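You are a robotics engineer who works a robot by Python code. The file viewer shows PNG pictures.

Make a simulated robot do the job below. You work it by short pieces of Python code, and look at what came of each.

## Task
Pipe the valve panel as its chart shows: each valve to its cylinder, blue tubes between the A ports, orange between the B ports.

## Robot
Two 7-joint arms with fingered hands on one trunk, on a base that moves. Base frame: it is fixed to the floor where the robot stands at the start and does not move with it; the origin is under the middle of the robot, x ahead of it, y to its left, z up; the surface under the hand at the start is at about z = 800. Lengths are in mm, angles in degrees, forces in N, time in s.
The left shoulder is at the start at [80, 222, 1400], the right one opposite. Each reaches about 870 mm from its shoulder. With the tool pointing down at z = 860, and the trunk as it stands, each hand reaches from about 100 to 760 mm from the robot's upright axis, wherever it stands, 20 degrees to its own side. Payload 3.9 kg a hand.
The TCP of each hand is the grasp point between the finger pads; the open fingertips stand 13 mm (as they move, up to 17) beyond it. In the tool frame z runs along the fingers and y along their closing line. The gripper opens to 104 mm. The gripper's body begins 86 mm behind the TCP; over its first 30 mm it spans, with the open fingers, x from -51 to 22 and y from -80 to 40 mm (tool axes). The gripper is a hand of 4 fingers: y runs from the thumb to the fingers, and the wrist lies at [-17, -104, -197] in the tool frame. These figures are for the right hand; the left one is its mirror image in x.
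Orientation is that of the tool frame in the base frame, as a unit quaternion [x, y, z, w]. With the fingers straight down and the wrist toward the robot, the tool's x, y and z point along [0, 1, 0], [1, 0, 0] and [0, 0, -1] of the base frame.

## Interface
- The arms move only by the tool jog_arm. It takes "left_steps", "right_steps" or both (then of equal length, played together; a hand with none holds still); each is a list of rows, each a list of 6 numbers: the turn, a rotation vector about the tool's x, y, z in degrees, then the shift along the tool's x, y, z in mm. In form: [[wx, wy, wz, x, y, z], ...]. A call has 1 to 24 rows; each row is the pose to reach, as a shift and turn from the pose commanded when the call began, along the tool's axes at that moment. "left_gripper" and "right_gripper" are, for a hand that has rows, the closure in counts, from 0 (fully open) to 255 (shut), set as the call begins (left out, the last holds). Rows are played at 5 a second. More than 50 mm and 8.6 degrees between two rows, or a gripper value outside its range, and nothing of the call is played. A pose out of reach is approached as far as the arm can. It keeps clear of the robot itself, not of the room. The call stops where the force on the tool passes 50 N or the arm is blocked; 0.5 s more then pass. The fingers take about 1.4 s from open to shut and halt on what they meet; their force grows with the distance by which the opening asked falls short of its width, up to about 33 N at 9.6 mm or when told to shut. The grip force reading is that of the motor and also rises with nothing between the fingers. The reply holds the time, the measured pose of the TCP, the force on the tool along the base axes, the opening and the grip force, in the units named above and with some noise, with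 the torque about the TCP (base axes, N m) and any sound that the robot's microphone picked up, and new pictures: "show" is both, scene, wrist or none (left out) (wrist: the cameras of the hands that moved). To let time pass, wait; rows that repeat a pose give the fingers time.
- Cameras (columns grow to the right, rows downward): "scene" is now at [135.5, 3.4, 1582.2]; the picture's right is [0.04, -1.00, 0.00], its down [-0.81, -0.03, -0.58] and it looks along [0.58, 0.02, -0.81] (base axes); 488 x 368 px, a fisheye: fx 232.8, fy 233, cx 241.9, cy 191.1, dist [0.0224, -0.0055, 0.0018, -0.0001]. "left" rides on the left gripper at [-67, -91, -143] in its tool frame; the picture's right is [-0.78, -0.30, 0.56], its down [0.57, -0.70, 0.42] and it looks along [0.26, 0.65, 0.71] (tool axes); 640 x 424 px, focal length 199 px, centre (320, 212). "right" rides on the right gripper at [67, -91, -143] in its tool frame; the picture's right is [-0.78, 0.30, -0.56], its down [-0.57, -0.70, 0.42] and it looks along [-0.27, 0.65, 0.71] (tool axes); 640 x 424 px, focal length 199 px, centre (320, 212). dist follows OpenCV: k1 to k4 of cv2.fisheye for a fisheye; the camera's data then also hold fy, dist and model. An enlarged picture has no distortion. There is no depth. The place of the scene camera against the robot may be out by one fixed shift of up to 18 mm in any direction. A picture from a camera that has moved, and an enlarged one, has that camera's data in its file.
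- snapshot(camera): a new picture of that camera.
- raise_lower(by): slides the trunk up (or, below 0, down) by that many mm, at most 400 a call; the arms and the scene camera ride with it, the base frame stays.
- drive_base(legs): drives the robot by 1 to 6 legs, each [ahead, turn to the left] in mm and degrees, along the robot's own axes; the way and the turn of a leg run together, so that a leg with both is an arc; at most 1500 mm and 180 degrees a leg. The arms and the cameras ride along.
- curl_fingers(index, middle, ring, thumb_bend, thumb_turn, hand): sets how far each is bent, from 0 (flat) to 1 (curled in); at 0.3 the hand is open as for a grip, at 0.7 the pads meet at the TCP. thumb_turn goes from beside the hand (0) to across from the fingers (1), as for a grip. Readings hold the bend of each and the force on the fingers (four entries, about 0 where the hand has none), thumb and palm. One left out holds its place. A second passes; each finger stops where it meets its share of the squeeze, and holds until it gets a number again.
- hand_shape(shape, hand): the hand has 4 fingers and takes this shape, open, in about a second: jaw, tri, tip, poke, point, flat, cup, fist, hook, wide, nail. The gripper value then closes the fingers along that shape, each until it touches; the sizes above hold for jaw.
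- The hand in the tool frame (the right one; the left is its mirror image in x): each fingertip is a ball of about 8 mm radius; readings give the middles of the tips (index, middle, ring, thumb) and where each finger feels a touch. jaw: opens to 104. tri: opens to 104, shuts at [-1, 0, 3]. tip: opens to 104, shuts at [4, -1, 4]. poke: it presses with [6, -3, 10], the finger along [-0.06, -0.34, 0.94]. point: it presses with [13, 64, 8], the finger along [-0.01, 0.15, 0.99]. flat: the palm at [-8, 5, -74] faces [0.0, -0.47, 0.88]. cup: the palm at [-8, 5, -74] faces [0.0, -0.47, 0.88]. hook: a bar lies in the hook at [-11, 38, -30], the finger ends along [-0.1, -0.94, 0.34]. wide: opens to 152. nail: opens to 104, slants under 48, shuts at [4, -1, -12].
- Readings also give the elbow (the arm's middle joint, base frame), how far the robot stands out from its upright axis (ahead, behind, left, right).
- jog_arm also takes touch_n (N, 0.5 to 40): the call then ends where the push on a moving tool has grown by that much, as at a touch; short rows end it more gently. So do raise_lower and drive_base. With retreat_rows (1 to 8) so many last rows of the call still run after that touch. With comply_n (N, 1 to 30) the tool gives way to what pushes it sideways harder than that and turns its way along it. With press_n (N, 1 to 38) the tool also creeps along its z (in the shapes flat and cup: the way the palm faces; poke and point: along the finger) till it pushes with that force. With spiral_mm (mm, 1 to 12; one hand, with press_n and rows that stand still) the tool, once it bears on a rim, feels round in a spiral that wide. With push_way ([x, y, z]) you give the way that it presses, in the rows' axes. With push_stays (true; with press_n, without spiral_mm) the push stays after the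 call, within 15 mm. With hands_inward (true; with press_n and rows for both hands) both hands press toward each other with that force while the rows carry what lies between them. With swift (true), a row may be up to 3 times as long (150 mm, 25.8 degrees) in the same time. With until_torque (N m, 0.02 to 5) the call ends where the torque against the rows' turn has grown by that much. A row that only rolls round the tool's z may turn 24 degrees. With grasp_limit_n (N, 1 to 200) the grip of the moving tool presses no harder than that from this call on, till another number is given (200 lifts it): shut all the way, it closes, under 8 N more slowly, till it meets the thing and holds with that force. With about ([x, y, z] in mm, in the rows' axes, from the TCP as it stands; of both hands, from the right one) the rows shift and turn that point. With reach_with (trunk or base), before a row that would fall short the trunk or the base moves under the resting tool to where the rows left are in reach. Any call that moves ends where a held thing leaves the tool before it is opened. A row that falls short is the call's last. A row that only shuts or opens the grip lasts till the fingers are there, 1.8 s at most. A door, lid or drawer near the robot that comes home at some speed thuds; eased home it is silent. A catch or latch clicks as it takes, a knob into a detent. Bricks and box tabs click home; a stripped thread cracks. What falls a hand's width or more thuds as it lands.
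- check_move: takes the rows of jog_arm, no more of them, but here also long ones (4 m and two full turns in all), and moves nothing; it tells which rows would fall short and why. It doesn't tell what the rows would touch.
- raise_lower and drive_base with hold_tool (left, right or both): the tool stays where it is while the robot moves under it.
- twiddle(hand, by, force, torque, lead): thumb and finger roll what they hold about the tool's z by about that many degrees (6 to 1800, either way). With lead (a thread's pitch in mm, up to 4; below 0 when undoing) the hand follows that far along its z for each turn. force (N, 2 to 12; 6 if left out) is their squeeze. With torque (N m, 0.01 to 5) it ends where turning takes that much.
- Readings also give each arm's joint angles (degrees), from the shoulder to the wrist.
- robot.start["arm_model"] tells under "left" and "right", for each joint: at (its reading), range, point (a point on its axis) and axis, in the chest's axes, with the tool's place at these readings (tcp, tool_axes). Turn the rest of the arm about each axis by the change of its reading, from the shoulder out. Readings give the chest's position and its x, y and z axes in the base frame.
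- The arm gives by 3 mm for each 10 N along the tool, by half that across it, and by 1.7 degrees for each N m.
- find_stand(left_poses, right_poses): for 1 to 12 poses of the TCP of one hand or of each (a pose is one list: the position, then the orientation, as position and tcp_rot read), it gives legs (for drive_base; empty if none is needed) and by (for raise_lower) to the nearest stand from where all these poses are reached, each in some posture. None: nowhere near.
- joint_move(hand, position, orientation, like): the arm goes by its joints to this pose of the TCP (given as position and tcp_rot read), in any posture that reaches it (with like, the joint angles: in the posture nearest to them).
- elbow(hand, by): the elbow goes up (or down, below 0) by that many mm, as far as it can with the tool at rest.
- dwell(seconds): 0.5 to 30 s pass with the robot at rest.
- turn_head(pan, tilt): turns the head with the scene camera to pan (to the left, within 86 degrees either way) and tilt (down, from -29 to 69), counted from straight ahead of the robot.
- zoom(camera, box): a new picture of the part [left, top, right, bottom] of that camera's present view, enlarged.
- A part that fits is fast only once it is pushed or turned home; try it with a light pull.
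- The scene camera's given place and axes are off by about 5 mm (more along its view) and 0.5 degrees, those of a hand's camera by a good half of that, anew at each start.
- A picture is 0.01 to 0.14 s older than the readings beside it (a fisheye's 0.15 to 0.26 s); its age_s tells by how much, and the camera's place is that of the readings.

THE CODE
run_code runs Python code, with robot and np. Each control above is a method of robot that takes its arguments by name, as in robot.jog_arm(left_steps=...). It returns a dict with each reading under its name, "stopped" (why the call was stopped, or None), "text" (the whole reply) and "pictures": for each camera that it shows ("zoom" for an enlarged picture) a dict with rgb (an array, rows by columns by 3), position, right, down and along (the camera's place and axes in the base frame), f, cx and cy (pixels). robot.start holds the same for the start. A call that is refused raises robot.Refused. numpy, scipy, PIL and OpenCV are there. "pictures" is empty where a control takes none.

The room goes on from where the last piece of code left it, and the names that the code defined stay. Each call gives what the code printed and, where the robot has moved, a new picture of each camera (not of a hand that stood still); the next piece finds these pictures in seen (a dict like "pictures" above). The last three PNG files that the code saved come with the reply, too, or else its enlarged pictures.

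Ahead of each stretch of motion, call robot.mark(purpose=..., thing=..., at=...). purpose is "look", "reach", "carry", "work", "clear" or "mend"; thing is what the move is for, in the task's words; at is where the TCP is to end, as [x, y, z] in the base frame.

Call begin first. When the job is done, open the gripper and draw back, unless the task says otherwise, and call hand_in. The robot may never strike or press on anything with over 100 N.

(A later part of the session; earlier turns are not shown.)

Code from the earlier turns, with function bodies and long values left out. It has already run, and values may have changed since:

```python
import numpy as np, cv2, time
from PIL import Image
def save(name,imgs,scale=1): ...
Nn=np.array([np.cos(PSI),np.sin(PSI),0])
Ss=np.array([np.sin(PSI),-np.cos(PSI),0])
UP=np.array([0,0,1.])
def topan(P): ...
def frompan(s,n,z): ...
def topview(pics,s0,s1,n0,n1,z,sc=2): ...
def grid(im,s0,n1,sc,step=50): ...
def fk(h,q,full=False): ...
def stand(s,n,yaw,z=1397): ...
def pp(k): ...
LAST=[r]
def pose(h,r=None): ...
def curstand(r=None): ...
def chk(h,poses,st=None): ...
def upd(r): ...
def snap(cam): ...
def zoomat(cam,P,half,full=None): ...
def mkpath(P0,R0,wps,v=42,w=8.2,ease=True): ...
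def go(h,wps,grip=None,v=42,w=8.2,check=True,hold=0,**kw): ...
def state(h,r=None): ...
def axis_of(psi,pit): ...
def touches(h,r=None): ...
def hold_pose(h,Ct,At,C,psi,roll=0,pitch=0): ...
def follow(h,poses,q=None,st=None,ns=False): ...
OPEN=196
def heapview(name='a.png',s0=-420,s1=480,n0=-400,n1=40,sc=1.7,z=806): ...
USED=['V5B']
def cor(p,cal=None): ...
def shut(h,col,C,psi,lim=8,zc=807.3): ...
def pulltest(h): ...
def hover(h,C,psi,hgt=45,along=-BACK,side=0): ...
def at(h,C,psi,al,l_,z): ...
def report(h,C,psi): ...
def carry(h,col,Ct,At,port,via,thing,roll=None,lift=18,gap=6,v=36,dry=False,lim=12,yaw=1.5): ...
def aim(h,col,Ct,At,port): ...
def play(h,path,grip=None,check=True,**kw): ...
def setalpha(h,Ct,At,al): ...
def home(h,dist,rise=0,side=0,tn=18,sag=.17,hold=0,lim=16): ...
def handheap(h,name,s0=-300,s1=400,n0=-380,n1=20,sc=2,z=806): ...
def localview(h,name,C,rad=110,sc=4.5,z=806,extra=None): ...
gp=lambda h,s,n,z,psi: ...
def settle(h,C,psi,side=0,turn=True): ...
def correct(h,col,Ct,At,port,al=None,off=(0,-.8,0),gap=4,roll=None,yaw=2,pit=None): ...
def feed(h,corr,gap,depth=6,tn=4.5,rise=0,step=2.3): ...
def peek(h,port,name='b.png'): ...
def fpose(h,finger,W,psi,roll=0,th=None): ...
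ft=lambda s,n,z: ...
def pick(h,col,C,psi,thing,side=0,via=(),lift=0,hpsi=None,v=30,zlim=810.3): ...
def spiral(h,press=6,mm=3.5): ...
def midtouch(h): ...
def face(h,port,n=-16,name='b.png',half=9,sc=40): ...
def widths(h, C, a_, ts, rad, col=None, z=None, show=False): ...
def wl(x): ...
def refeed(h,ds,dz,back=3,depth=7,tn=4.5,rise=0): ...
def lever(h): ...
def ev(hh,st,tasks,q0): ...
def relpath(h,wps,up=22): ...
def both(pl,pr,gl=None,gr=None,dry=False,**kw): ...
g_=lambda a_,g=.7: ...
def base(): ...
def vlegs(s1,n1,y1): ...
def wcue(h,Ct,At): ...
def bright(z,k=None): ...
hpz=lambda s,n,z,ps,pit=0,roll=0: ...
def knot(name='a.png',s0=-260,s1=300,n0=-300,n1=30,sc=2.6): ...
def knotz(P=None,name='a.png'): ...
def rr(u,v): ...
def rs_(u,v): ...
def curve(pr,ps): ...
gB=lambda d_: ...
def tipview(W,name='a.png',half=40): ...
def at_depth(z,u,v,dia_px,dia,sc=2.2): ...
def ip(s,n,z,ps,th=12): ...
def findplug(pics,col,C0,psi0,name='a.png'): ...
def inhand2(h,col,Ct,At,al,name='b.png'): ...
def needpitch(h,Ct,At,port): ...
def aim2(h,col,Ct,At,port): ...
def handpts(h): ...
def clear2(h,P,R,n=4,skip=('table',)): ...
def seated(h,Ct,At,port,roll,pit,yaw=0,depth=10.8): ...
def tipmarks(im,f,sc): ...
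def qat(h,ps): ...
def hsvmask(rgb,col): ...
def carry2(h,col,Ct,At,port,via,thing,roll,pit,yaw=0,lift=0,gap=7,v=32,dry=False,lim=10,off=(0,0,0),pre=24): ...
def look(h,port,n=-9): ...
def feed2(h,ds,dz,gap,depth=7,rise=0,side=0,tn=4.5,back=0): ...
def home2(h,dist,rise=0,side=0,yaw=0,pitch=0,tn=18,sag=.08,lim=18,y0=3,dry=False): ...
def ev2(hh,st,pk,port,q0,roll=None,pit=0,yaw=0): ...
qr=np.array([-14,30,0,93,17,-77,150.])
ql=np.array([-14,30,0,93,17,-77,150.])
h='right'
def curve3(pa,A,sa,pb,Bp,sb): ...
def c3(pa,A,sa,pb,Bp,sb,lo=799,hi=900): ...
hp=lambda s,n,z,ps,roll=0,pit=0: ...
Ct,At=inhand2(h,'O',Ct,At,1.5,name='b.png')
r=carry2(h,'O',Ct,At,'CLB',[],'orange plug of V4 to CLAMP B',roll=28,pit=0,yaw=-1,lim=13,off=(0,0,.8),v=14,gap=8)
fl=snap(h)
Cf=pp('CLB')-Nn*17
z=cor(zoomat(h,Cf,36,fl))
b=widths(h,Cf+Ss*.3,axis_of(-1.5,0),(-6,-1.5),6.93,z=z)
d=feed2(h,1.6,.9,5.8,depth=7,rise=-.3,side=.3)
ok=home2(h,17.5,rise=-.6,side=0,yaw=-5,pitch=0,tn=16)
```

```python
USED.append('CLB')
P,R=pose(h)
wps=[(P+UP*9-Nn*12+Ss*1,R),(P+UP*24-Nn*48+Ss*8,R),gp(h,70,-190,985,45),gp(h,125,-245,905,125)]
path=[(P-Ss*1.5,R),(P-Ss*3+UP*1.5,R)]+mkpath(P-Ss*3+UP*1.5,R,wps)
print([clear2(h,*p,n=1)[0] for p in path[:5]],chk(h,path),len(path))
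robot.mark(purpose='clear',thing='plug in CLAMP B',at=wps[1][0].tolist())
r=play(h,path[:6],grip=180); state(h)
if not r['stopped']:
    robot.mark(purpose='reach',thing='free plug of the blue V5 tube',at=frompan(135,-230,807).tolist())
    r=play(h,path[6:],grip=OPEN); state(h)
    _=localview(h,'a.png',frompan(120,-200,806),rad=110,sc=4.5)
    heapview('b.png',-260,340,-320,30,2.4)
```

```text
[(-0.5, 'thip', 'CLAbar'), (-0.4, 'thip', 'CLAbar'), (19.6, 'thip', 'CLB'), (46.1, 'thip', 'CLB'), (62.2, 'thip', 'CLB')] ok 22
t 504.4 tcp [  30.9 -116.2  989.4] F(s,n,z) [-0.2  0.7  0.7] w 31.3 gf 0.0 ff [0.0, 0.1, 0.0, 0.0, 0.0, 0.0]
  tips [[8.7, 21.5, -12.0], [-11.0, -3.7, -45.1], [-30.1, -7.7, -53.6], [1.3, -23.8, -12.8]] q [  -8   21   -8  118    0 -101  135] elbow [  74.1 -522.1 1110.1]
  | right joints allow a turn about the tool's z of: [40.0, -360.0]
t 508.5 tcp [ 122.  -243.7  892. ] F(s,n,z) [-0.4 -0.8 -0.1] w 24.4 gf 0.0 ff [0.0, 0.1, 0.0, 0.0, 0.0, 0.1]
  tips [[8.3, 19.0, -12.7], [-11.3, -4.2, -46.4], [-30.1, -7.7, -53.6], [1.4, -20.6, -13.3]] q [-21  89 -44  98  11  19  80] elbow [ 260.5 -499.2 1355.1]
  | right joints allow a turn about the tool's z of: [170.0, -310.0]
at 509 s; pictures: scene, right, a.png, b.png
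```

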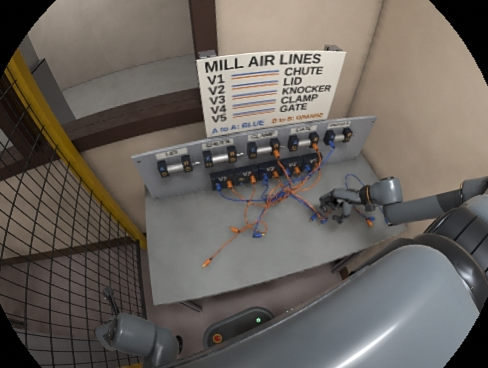

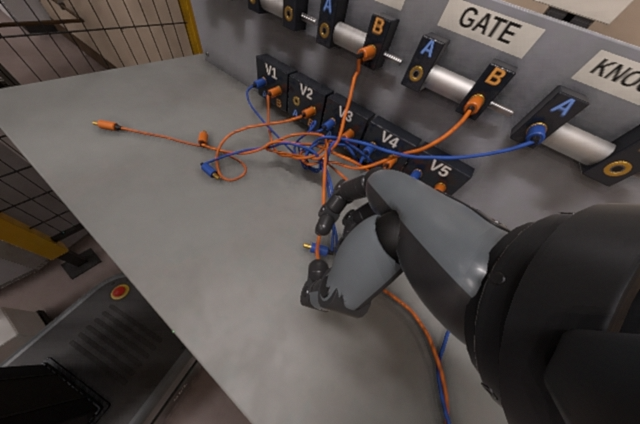

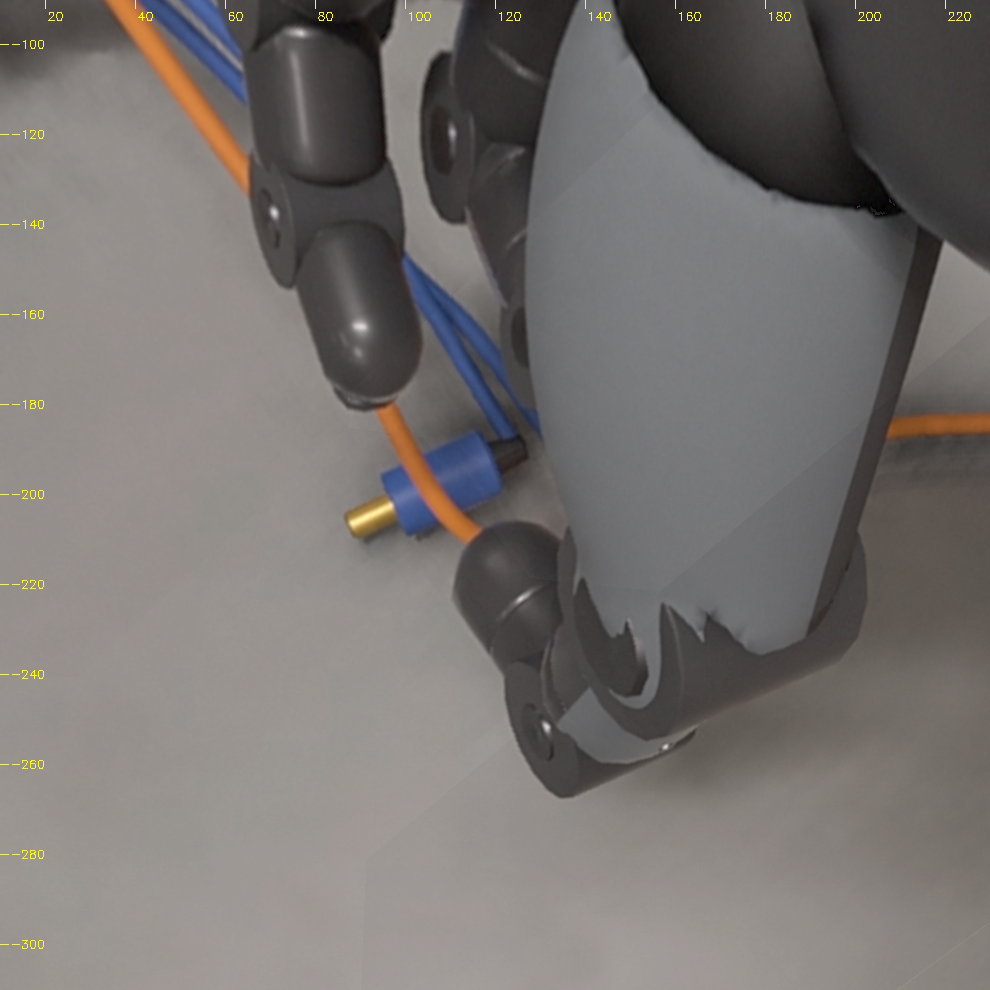

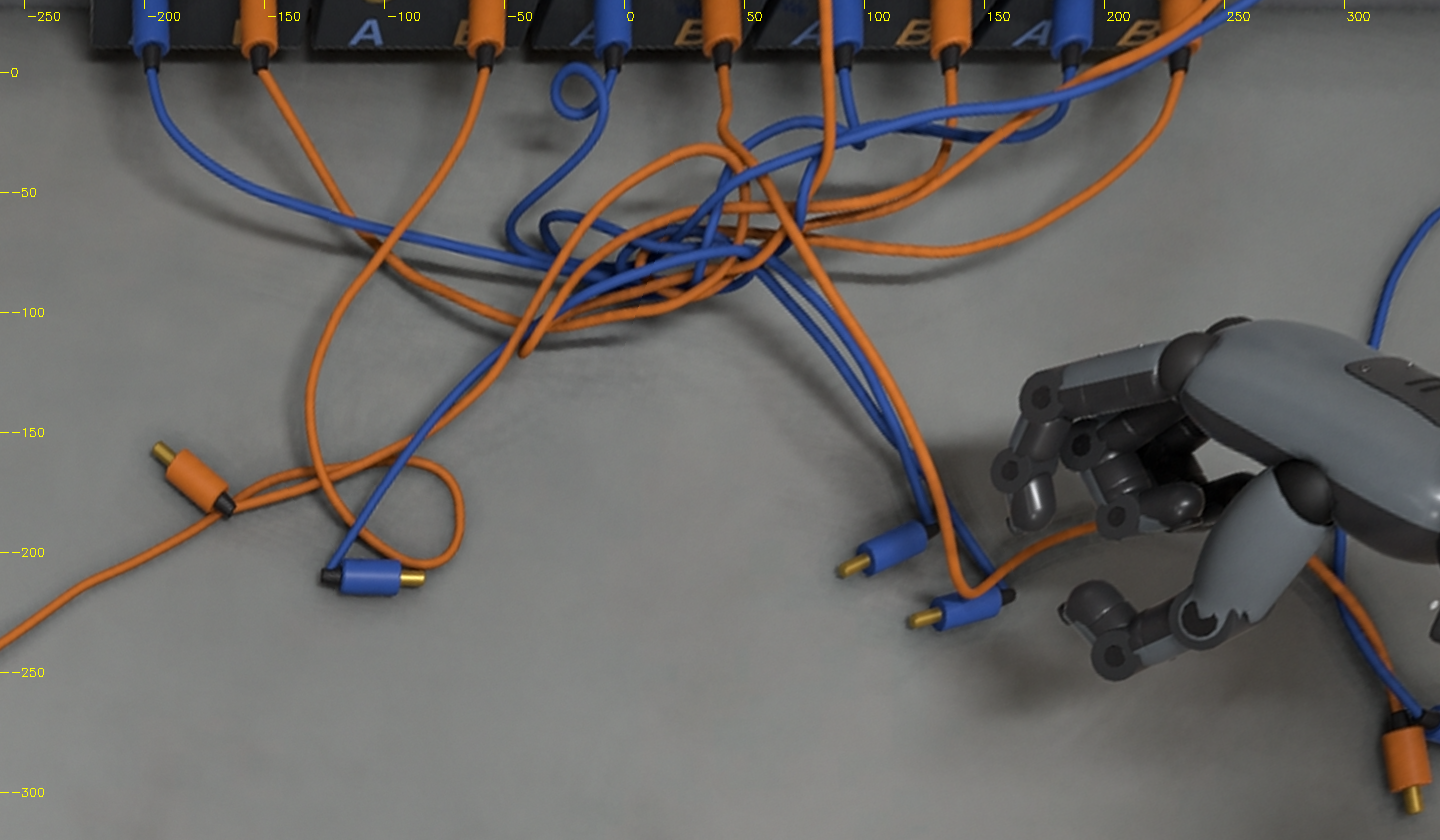

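```python
print(topan(np.zeros(3)))
for s_ in(0,30,60):
    for yw in(-20,-25,-30):
        st=stand(s_,-635,yw,1385)
        R_=[ev2('right',st,(325,-290,182),'KNB',qr,yaw=-6),ev2('right',st,(142,-223,110),'GAA',qr,yaw=-6)]
        L_=[ev2('left',st,(350,-290,-125),'V2A',ql,roll=-18,pit=5,yaw=8),ev2('left',st,(415,-305,-184),'LIA',ql,yaw=6)]
        print(s_,yw,'R',R_,'L',L_)
for s_ in(0,30,60):
    for yw in(-38,-45):
        st=stand(s_,-635,yw,1385)
        L_=[ev2('left',st,(350,-290,-125),'V2A',ql,roll=-18,pit=5,yaw=8),ev2('left',st,(415,-305,-184),'LIA',ql,yaw=6),ev2('left',st,(-105,-210,-90),'CHA',ql,yaw=6)]
        print(s_,yw,'L',L_)
```

```text
[ -85.  -766.6    0. ]
0 -20 R ['KNB e0 m27 s441', 'GAA e0 m8 s428'] L ['V2A e0 m9 s259', 'LIA e104 m0 s324']
0 -25 R ['KNB e0 m27 s441', 'GAA e0 m6 s431'] L ['V2A e0 m11 s259', 'LIA e60 m5 s342']
0 -30 R ['KNB e0 m22 s441', 'GAA e2219 m0 s750'] L ['V2A e0 m13 s259', 'LIA e0 m10 s342']
30 -20 R ['KNB e0 m25 s441', 'GAA e0 m4 s430'] L ['V2A e0 m13 s259', 'LIA e129 m0 s328']
30 -25 R ['KNB e0 m25 s441', 'GAA e7 m0 s448'] L ['V2A e0 m15 s259', 'LIA e0 m14 s342']
30 -30 R ['KNB e0 m21 s441', 'GAA e2199 m0 s785'] L ['V2A e0 m17 s259', 'LIA e0 m19 s342']
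60 -20 R ['KNB e0 m22 s441', 'GAA e0 m0 s450'] L ['V2A e0 m18 s259', 'LIA e0 m16 s342']
60 -25 R ['KNB e0 m23 s441', 'GAA e2163 m0 s818'] L ['V2A e0 m20 s259', 'LIA e0 m20 s342']
60 -30 R ['KNB e0 m19 s441', 'GAA e2280 m0 s821'] L ['V2A e0 m21 s259', 'LIA e0 m19 s342']
0 -38 L ['V2A e0 m15 s259', 'LIA e0 m17 s342', 'CHA e0 m14 s-157']
0 -45 L ['V2A e0 m16 s259', 'LIA e0 m15 s342', 'CHA e0 m8 s-157']
30 -38 L ['V2A e0 m19 s259', 'LIA e0 m17 s342', 'CHA e0 m11 s-157']
30 -45 L ['V2A e0 m20 s259', 'LIA e0 m15 s342', 'CHA e0 m5 s-157']
60 -38 L ['V2A e0 m23 s259', 'LIA e0 m16 s342', 'CHA e0 m9 s-157']
60 -45 L ['V2A e0 m24 s259', 'LIA e0 m15 s342', 'CHA e0 m3 s-157']
at 509 s; pictures: none, as the robot has not moved
```

```python
def simlegs(legs,pts):
    s,n,y=base(); rel=[]
    M=lambda y: np.array([[np.cos(np.radians(y)),-np.sin(np.radians(y))],[np.sin(np.radians(y)),np.cos(np.radians(y))]])
    rel=[M(-y)@(topan(p)[:2]-[s,n]) for p in pts]; tr=[]
    for a,t in legs:
        for i in range(20):
            y+=t/40; s+=-np.sin(np.radians(y))*a/20; n+=np.cos(np.radians(y))*a/20; y+=t/40
            tr.append([M(y)@r_+[s,n] for r_ in rel])
        print('  leg end',round(s),round(n),round(y,1),np.round(tr[-1]).astype(int).tolist())
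    tr=np.array(tr); print('  max s',tr[...,0].max(0).round(),'min s',tr[...,0].min(0).round(),'max n',tr[...,1].max(0).round())
def armpts():
    out=[]
    for hh in('right','left'):
        P,R=pose(hh); out+=[P,P+R@handpts(hh)['wrist'][0],np.array(LAST[0][hh+'_elbow'])]
    return out
legs=[[-150,25],[-145,0],[0,-31.5],[260,0]]
simlegs(legs,armpts())
```

```text
leg end -176 -777 35.7 [[-21, -267], [110, -266], [213, -440], [-563, -723], [-434, -718], [-345, -1045]]
  leg end -91 -895 35.7 [[64, -385], [194, -384], [298, -558], [-479, -841], [-350, -835], [-261, -1163]]
  leg end -91 -895 4.2 [[308, -541], [419, -608], [417, -811], [-393, -646], [-280, -709], [-376, -1035]]
  leg end -110 -636 4.2 [[289, -282], [400, -349], [398, -551], [-412, -387], [-299, -450], [-395, -775]]
  max s [ 308.  419.  417. -393. -280. -261.] min s [ -21.  110.  213. -579. -452. -496.] max n [-243. -266. -440. -387. -450. -775.]
at 509 s; pictures: none, as the robot has not moved
```

```python
robot.mark(purpose='reach',thing='free plug of the orange V3 tube',at=frompan(323,-287,807).tolist())
r=upd(robot.drive_base(legs=legs)); print(base()); state(h)
_=localview(h,'a.png',frompan(330,-280,806),rad=90,sc=5.5)
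```

```text
(np.float64(-107.37228370536815), np.float64(-626.6426478415308), np.float64(4.087115621697745))
t 514.6 tcp [ 293.1 -277.6  891.5] F(s,n,z) [-0.6  0.4 -0.1] w 24.4 gf 0.0 ff [0.1, 0.0, 0.1, 0.0, 0.1, 0.1]
  tips [[8.3, 19.0, -12.7], [-11.3, -4.2, -46.4], [-30.1, -7.7, -53.6], [1.4, -20.6, -13.3]] q [-21  90 -45  98  11  19  80] elbow [ 398.9 -549.2 1356.7]
at 515 s; pictures: scene, right, left, a.png
```

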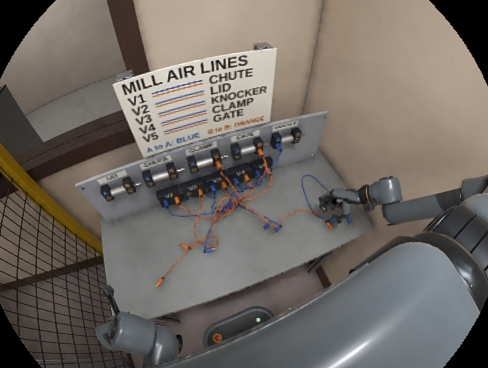

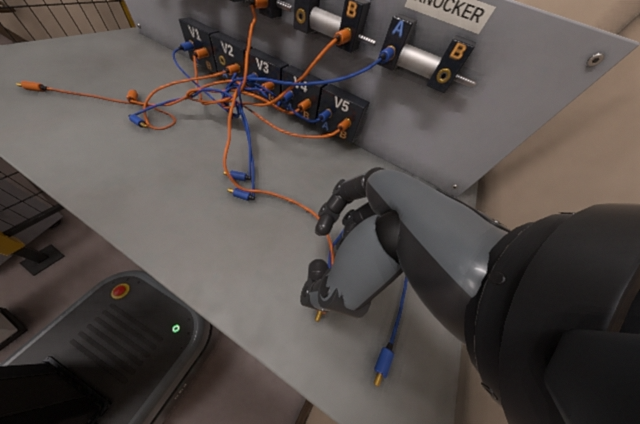

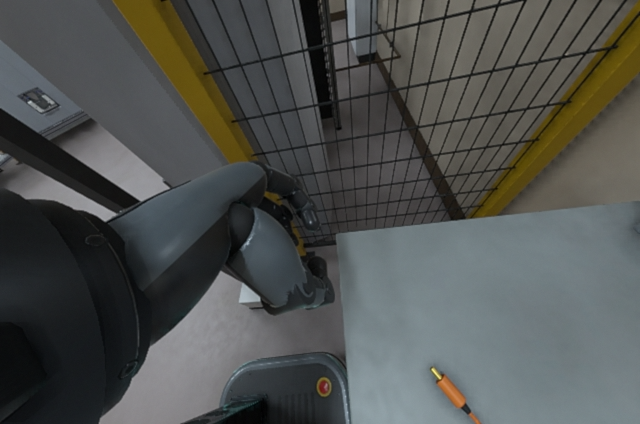

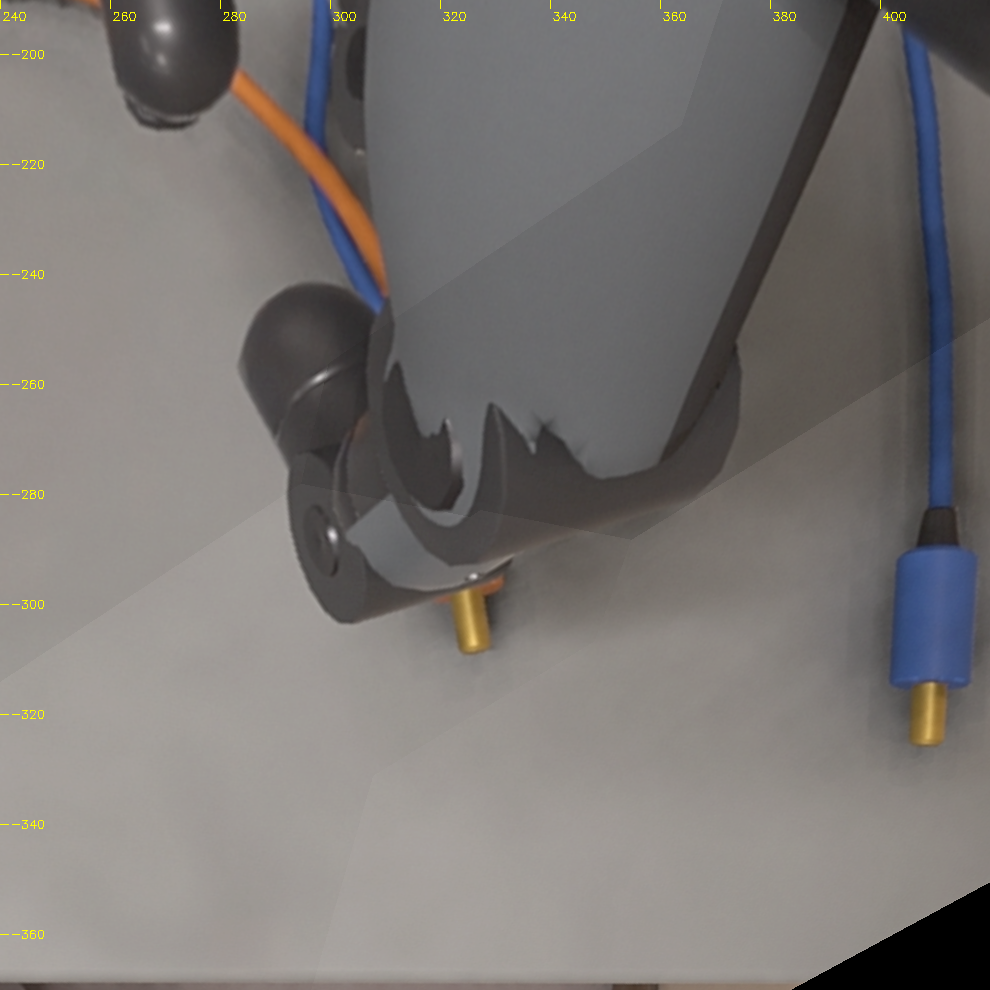

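```python
fs=snap('scene'); zs=zoomat('scene',frompan(335,-280,807),14,fs)
Image.fromarray(grid(topview([cor(zs)],270,410,-340,-210,807,7),270,-210,7,20)).save('b.png')
C,psi=findplug([zs],'O',frompan(323,-287,807),185,name='a.png')
def wallcheck(h,wps):
    path=mkpath(*pose(h),wps); st=curstand(); res_=follow(h,path)
    pts=np.array([[topan(st[0]+st[1]@p) for p in fk(h,q,True)[2][[3,5]]] for q,_ in res_])
    print('err',max(e for _,e in res_).round(1),'elbow max s',pts[:,0,0].max().round(),'end',pts[-1,0].round(),'wrist',pts[-1,1].round(),'q',res_[-1][0].round(),chk(h,path[::-1][::int(np.ceil(len(path)/24))][::-1]))
wallcheck(h,[hover(h,C,165,45),at(h,C,165,2,0,812),at(h,C,178,-6,0,809)])
```

```text
plug [ 324.6 -285.   807. ] 189.3 3.6
err 0.0 elbow max s 398.0 end [ 332. -430. 1228.] wrist [ 437. -217.  977.] q [ 21.  60. -79.  38. -30.  69.  65.] ok
at 515 s; pictures: scene, b.png, a.png
```

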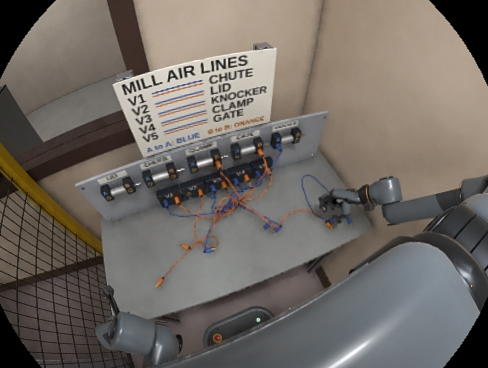

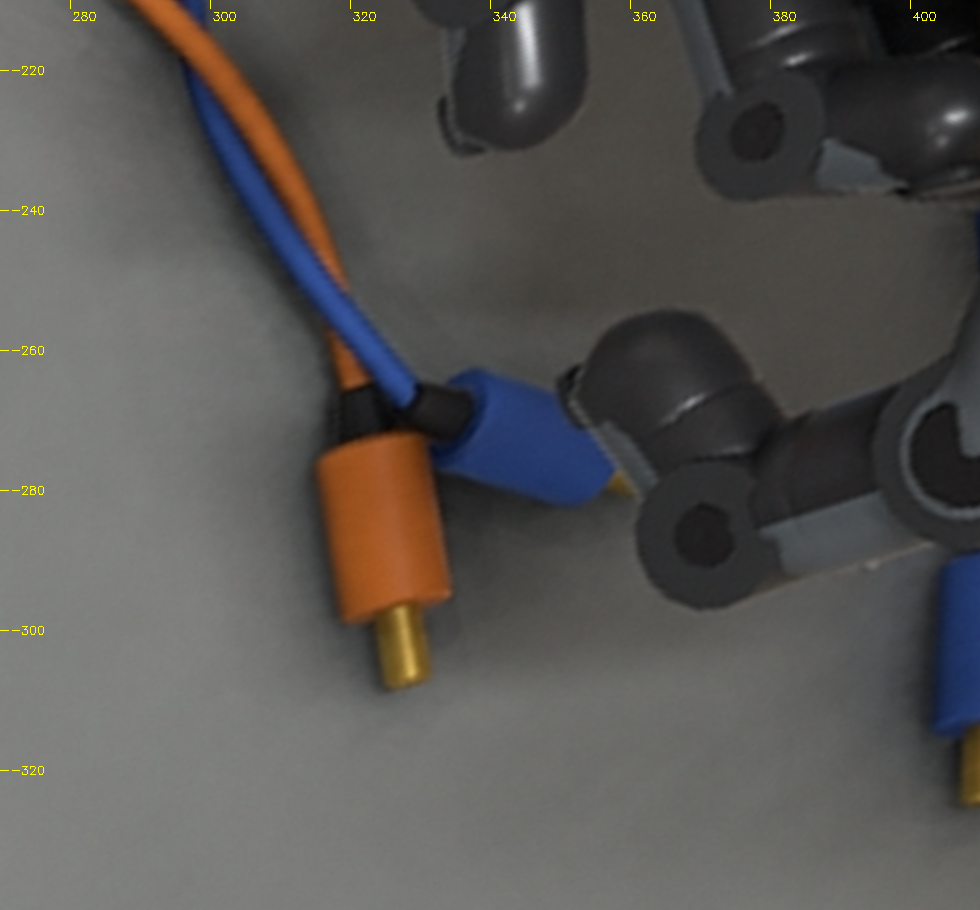

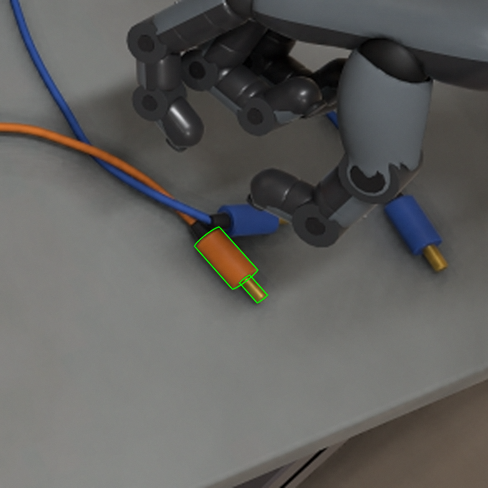

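```python
TH=18
wps=[gp(h,288,-290,890,150),gp(h,305,-297,860,182),at(h,C,185,11,0,832),at(h,C,185,11,0,823)]
wallcheck(h,wps)
path=mkpath(*pose(h),wps); print(max(topan(p+R_@handpts(h)['wrist'][0])[0] for p,R_ in path))
r=go(h,wps,grip=OPEN,v=30); state(h)
C,psi=findplug([zoomat(h,C,40)],'O',C,psi); report(h,C,psi)
_=localview(h,'b.png',C,rad=70,sc=6,extra=tipmarks)
P,R=pose(h); save('c.png',[zoomat('scene',P+R@handpts(h)['wrist'][0],40)],2)
```

```text
err 0.0 elbow max s 398.0 end [ 358. -455. 1256.] wrist [ 431. -239.  997.] q [ 16.  68. -73.  52. -35.  63.  60.] ok
430.67158210767064
t 517.3 tcp [ 324.2 -296.3  810.1] F(s,n,z) [-0.7 -0.4  0.1] w 24.4 gf 0.2 ff [0.0, 0.0, 0.0, 0.1, 0.1, 0.0]
  tips [[8.3, 19.0, -12.7], [-11.3, -4.2, -46.4], [-30.1, -7.7, -53.6], [1.4, -20.6, -13.3]] q [ 16  68 -73  52 -35  63  60] elbow [ 357.8 -457.1 1256.1]
  | right joints allow a turn about the tool's z of: [220.0, -360.0]
plug [ 322.4 -287.3  807. ] 190.0 25.1
tips z [823.6 824.3] lat [ 19.8 -19.7] along [ 5.8 13.6] None [0.0, 0.0, 0.0, 0.1, 0.1, 0.0]
at 517 s; pictures: scene, right, a.png, b.png, c.png
```

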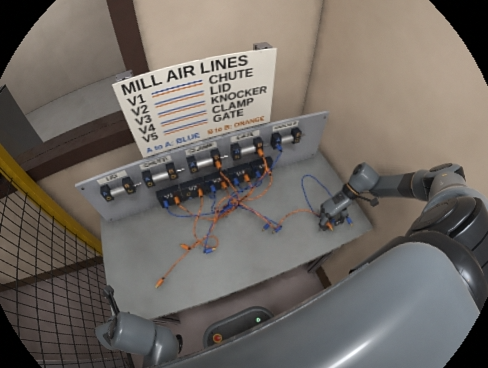

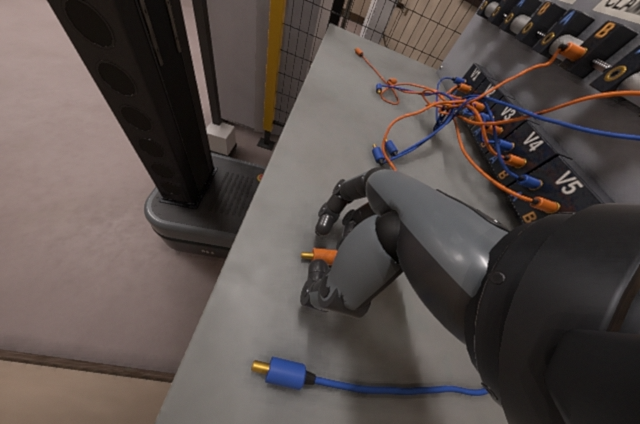

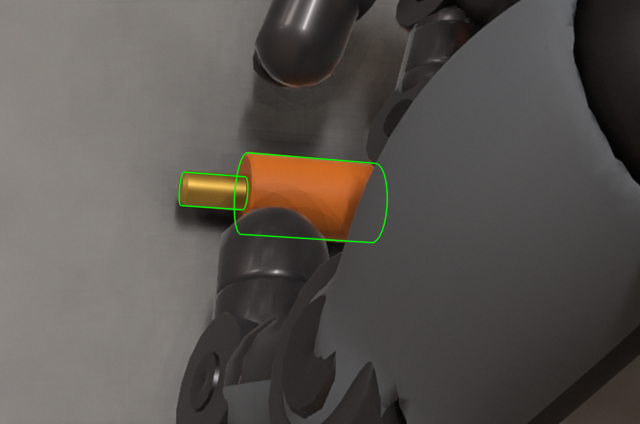

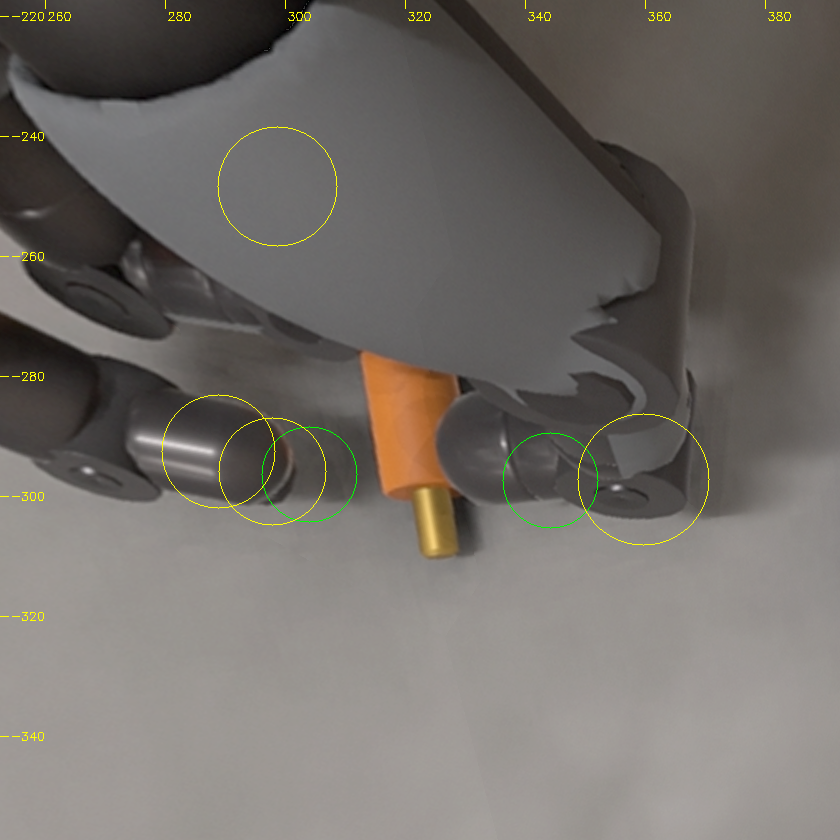

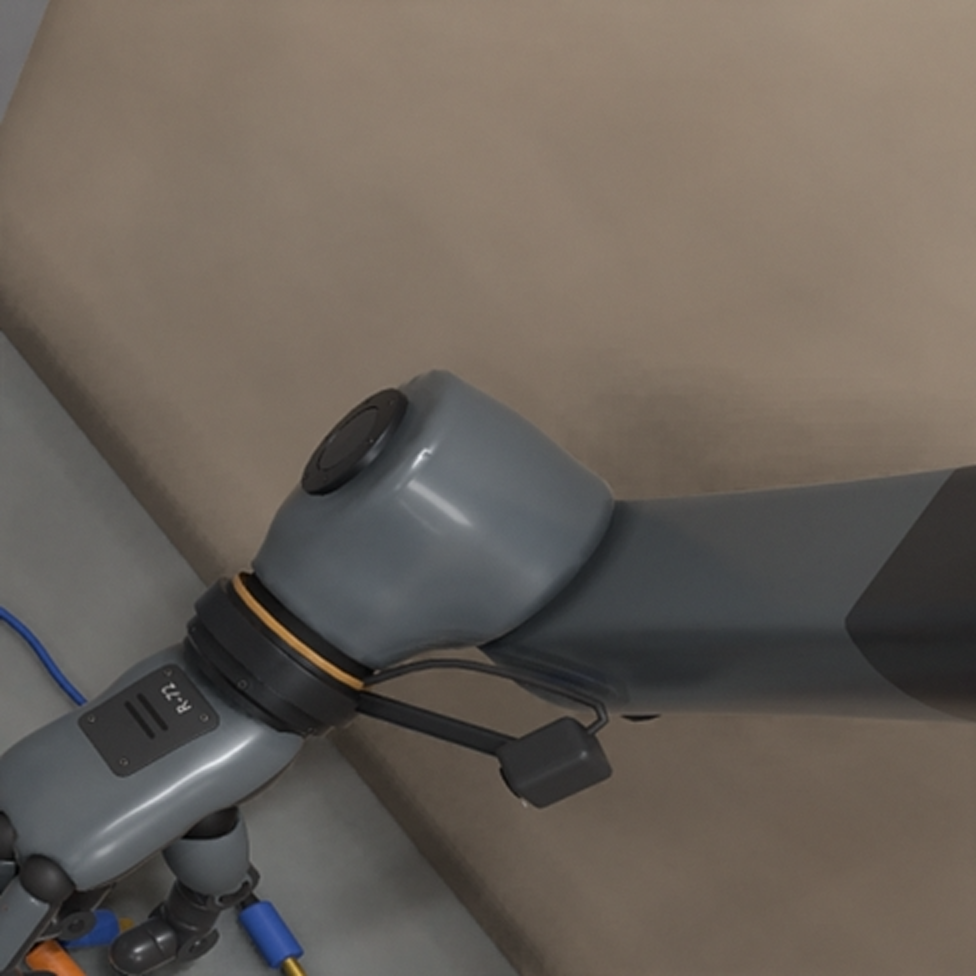

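```python
path=[at(h,C,185,10,-.5,817),at(h,C,185,10,-.5,812),at(h,C,186,5,-.5,811.5),at(h,C,187,0,-.5,811.5),at(h,C,188,-5,-.5,811.5)]
r=play(h,path,touch_n=4); state(h)
C,psi=findplug([zoomat(h,C,40)],'O',C,psi); report(h,C,psi)
save('b.png',[zoomat('scene',frompan(335,-275,807),14)],2)
```

```text
t 518.7 tcp [ 319.9 -282.6  798.9] F(s,n,z) [ 0.5 -0.5 -0.2] w 24.4 gf 0.0 ff [0.0, 0.0, 0.0, 0.1, 0.0, 0.1]
  tips [[8.3, 19.0, -12.7], [-11.3, -4.2, -46.4], [-30.1, -7.7, -53.6], [1.4, -20.6, -13.3]] q [ 19  63 -74  45 -36  66  58] elbow [ 346.8 -441.2 1240.8]
  | right joints allow a turn about the tool's z of: [220.0, -40.0]
plug [ 323.2 -287.5  807. ] 192.0 7.9
tips z [812.4 813.1] lat [ 22.2 -17.4] along [-8.6 -1.2] None [0.0, 0.0, 0.0, 0.1, 0.0, 0.1]
at 519 s; pictures: scene, right, a.png, b.png
```

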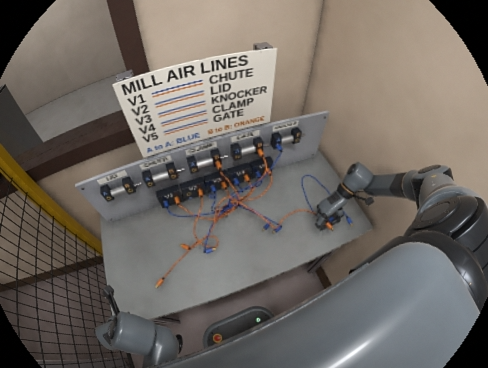

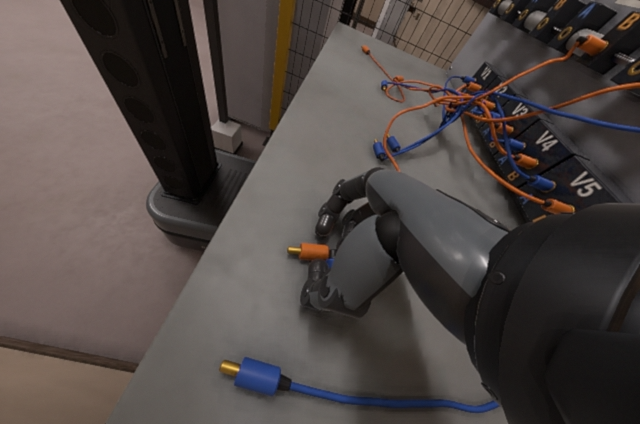

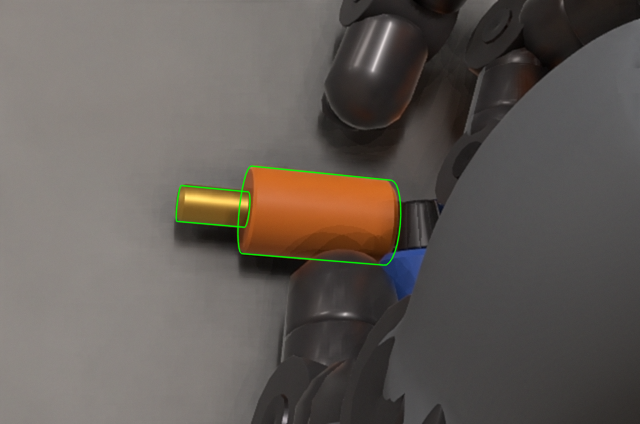

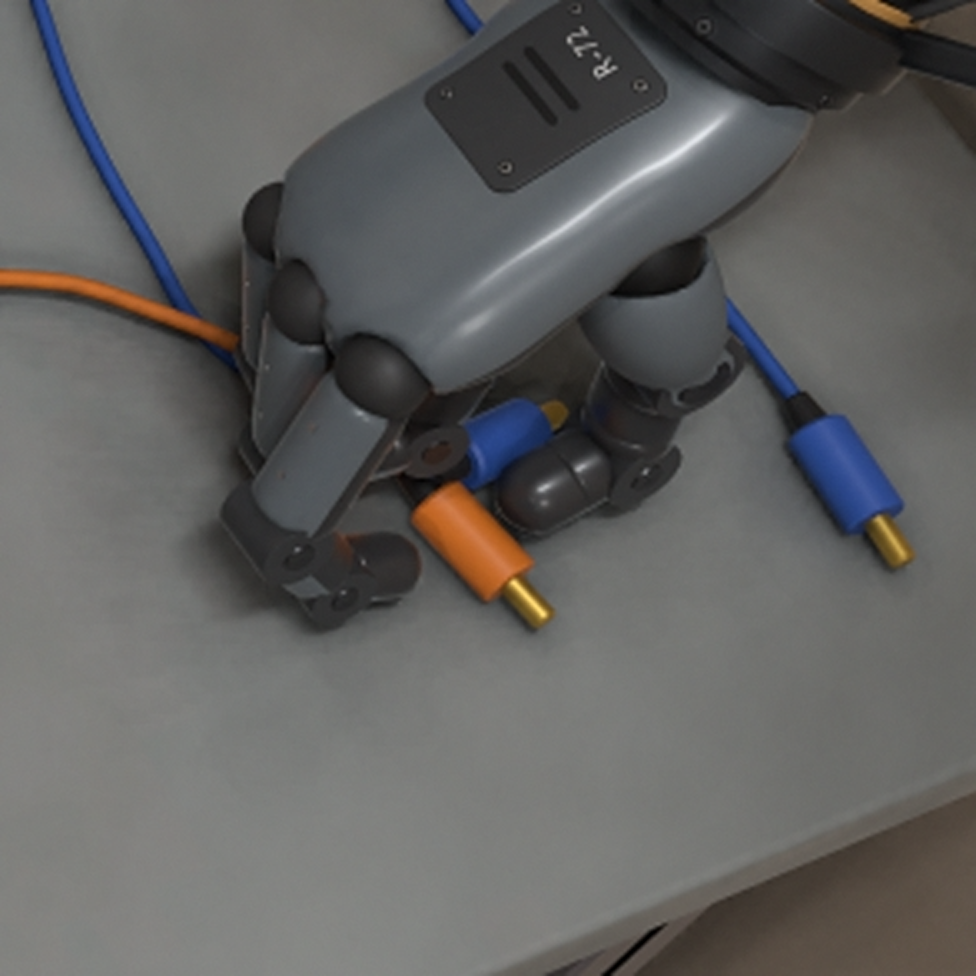

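```python
z=settle(h,C+axis_of(psi,0)*1.5,190,side=-.5); print(z)
if z<810.4: Ct,At,C,psi=shut(h,'O',C,psi)
else: tipview(C)
save('c.png',[zoomat('scene',frompan(335,-275,807),14)],2)
```

```text
STOPPED: stopped in row 4 (right hand): the force on the tool changed by as much as was asked; the commanded pose now lies on the row's line, as far along as the tool got
tips z [809.  809.7] lat [ 19.5 -20.4] along [-8.8 -4.4] [None, None, None, [337.3, -277.2, 801.7]] [0.0, 0.1, 0.1, 0.0, 1.8, 0.0]
809.4010825524941
t 522.4 tcp [ 323.2 -281.8  795.3] F(s,n,z) [ 1.3 -0.2  3.8] w 6.5 gf 7.8 ff [8.6, 0.0, 0.1, 0.1, 10.5, 0.0]
  tips [[7.9, 8.3, -12.2], [-11.1, -2.1, -55.2], [-29.3, -4.9, -63.3], [-0.1, -15.1, -13.9]] q [ 20  62 -75  42 -37  67  56] elbow [ 337.7 -434.7 1231.3]
  | right joints allow a turn about the tool's z of: [220.0, -30.0]
[[318.2, -283.1, 809.2], None, None, [331.3, -280.7, 806.5]]
plug [ 325.7 -285.5  807.3] 196.9 15.7
[  6.8  -3.5 -10.2] [0.872, -0.388, 0.298]
at 522 s; pictures: scene, right, b.png, c.png
```

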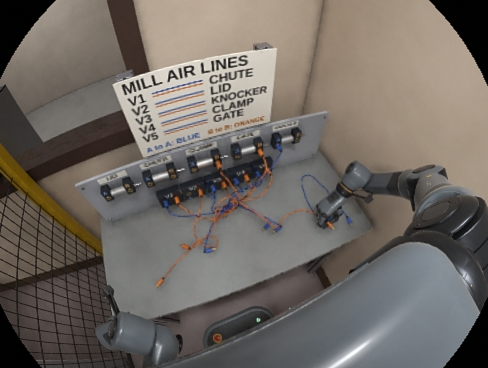

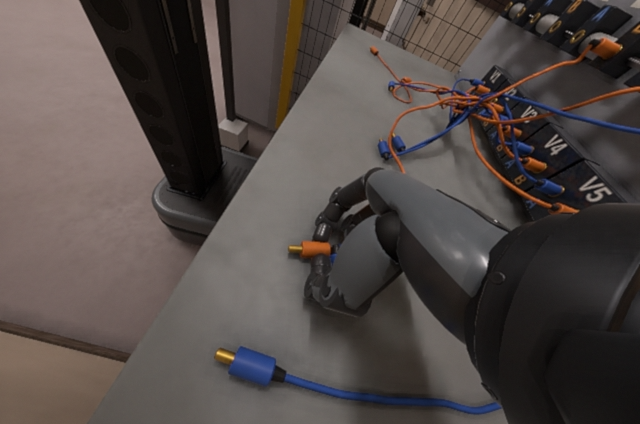

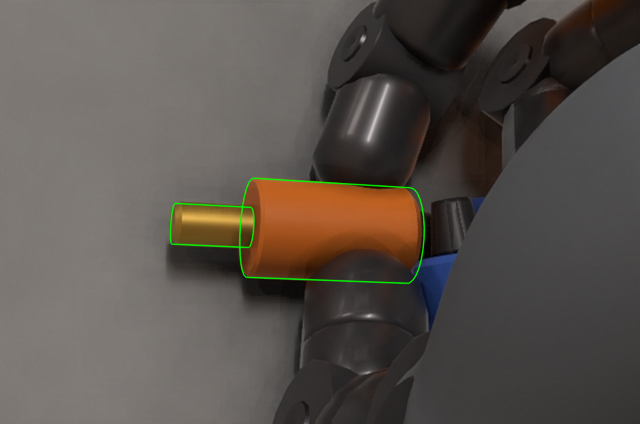

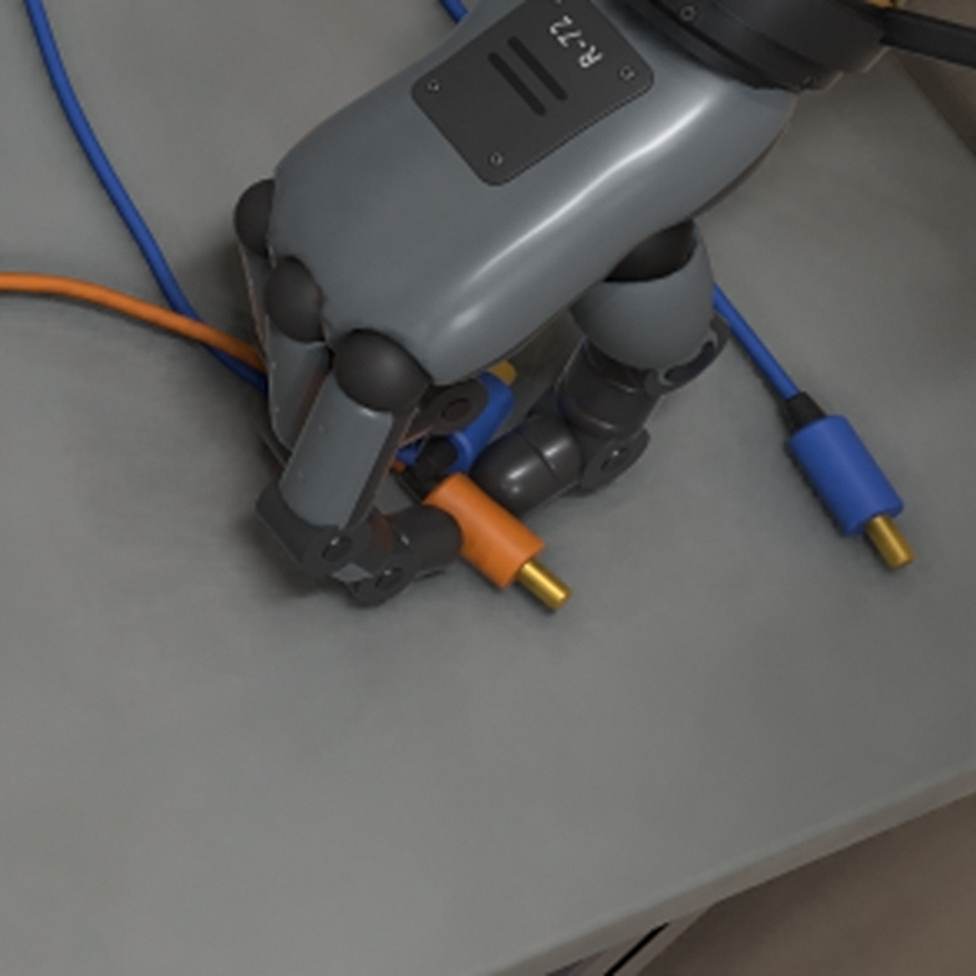

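```python
P,R=pose(h)
hp=lambda s,n,z,ps,roll=0,pit=0: hold_pose(h,Ct,At,frompan(s,n,z),ps,roll,pit)
wps=[(P+UP*14-Nn*4,R),hp(316,-290,838,178),hp(312,-262,852,135),hp(345,-215,862,75),hp(350,-165,885,40,8)]
wallcheck(h,wps); path=mkpath(P,R,wps,v=26); print(len(path),max(topan(p+R_@handpts(h)['wrist'][0])[0] for p,R_ in path))
robot.mark(purpose='carry',thing='orange plug of V3 to KNOCKER B',at=(pp('KNB')-Nn*35).tolist())
r=play(h,path,grip=255,grasp_limit_n=11); state(h); print(touches(h))
heapview('a.png',60,490,-370,20,3)
P,R=pose(h); z_=zoomat(h,P+R@Ct,36); save('b.png',[g_(z_['rgb'],.6)],1.5)
```

```text
err 0.0 elbow max s 388.0 end [ 328. -579. 1192.] wrist [ 306. -251. 1075.] q [-17.  50. -16.  99.  13. -60. 110.] ok
21 434.75758440729237
t 527.1 tcp [ 353.1 -167.3  873.3] F(s,n,z) [-0.1  0.   0.2] w 5.4 gf 5.3 ff [5.5, 0.0, 0.0, 0.0, 5.7, 0.1]
  tips [[8.4, 8.4, -11.0], [-11.3, -1.6, -56.8], [-29.4, -5.1, -63.1], [0.2, -15.0, -13.5]] q [-17  51 -16  99  13 -60 111] elbow [ 330.3 -579.4 1194.3]
  | right joints allow a turn about the tool's z of: [130.0, -180.0]
[[358.4, -162.8, 886.2], None, None, [347.0, -169.7, 887.1]]
at 529 s; pictures: scene, right, a.png, b.png
```

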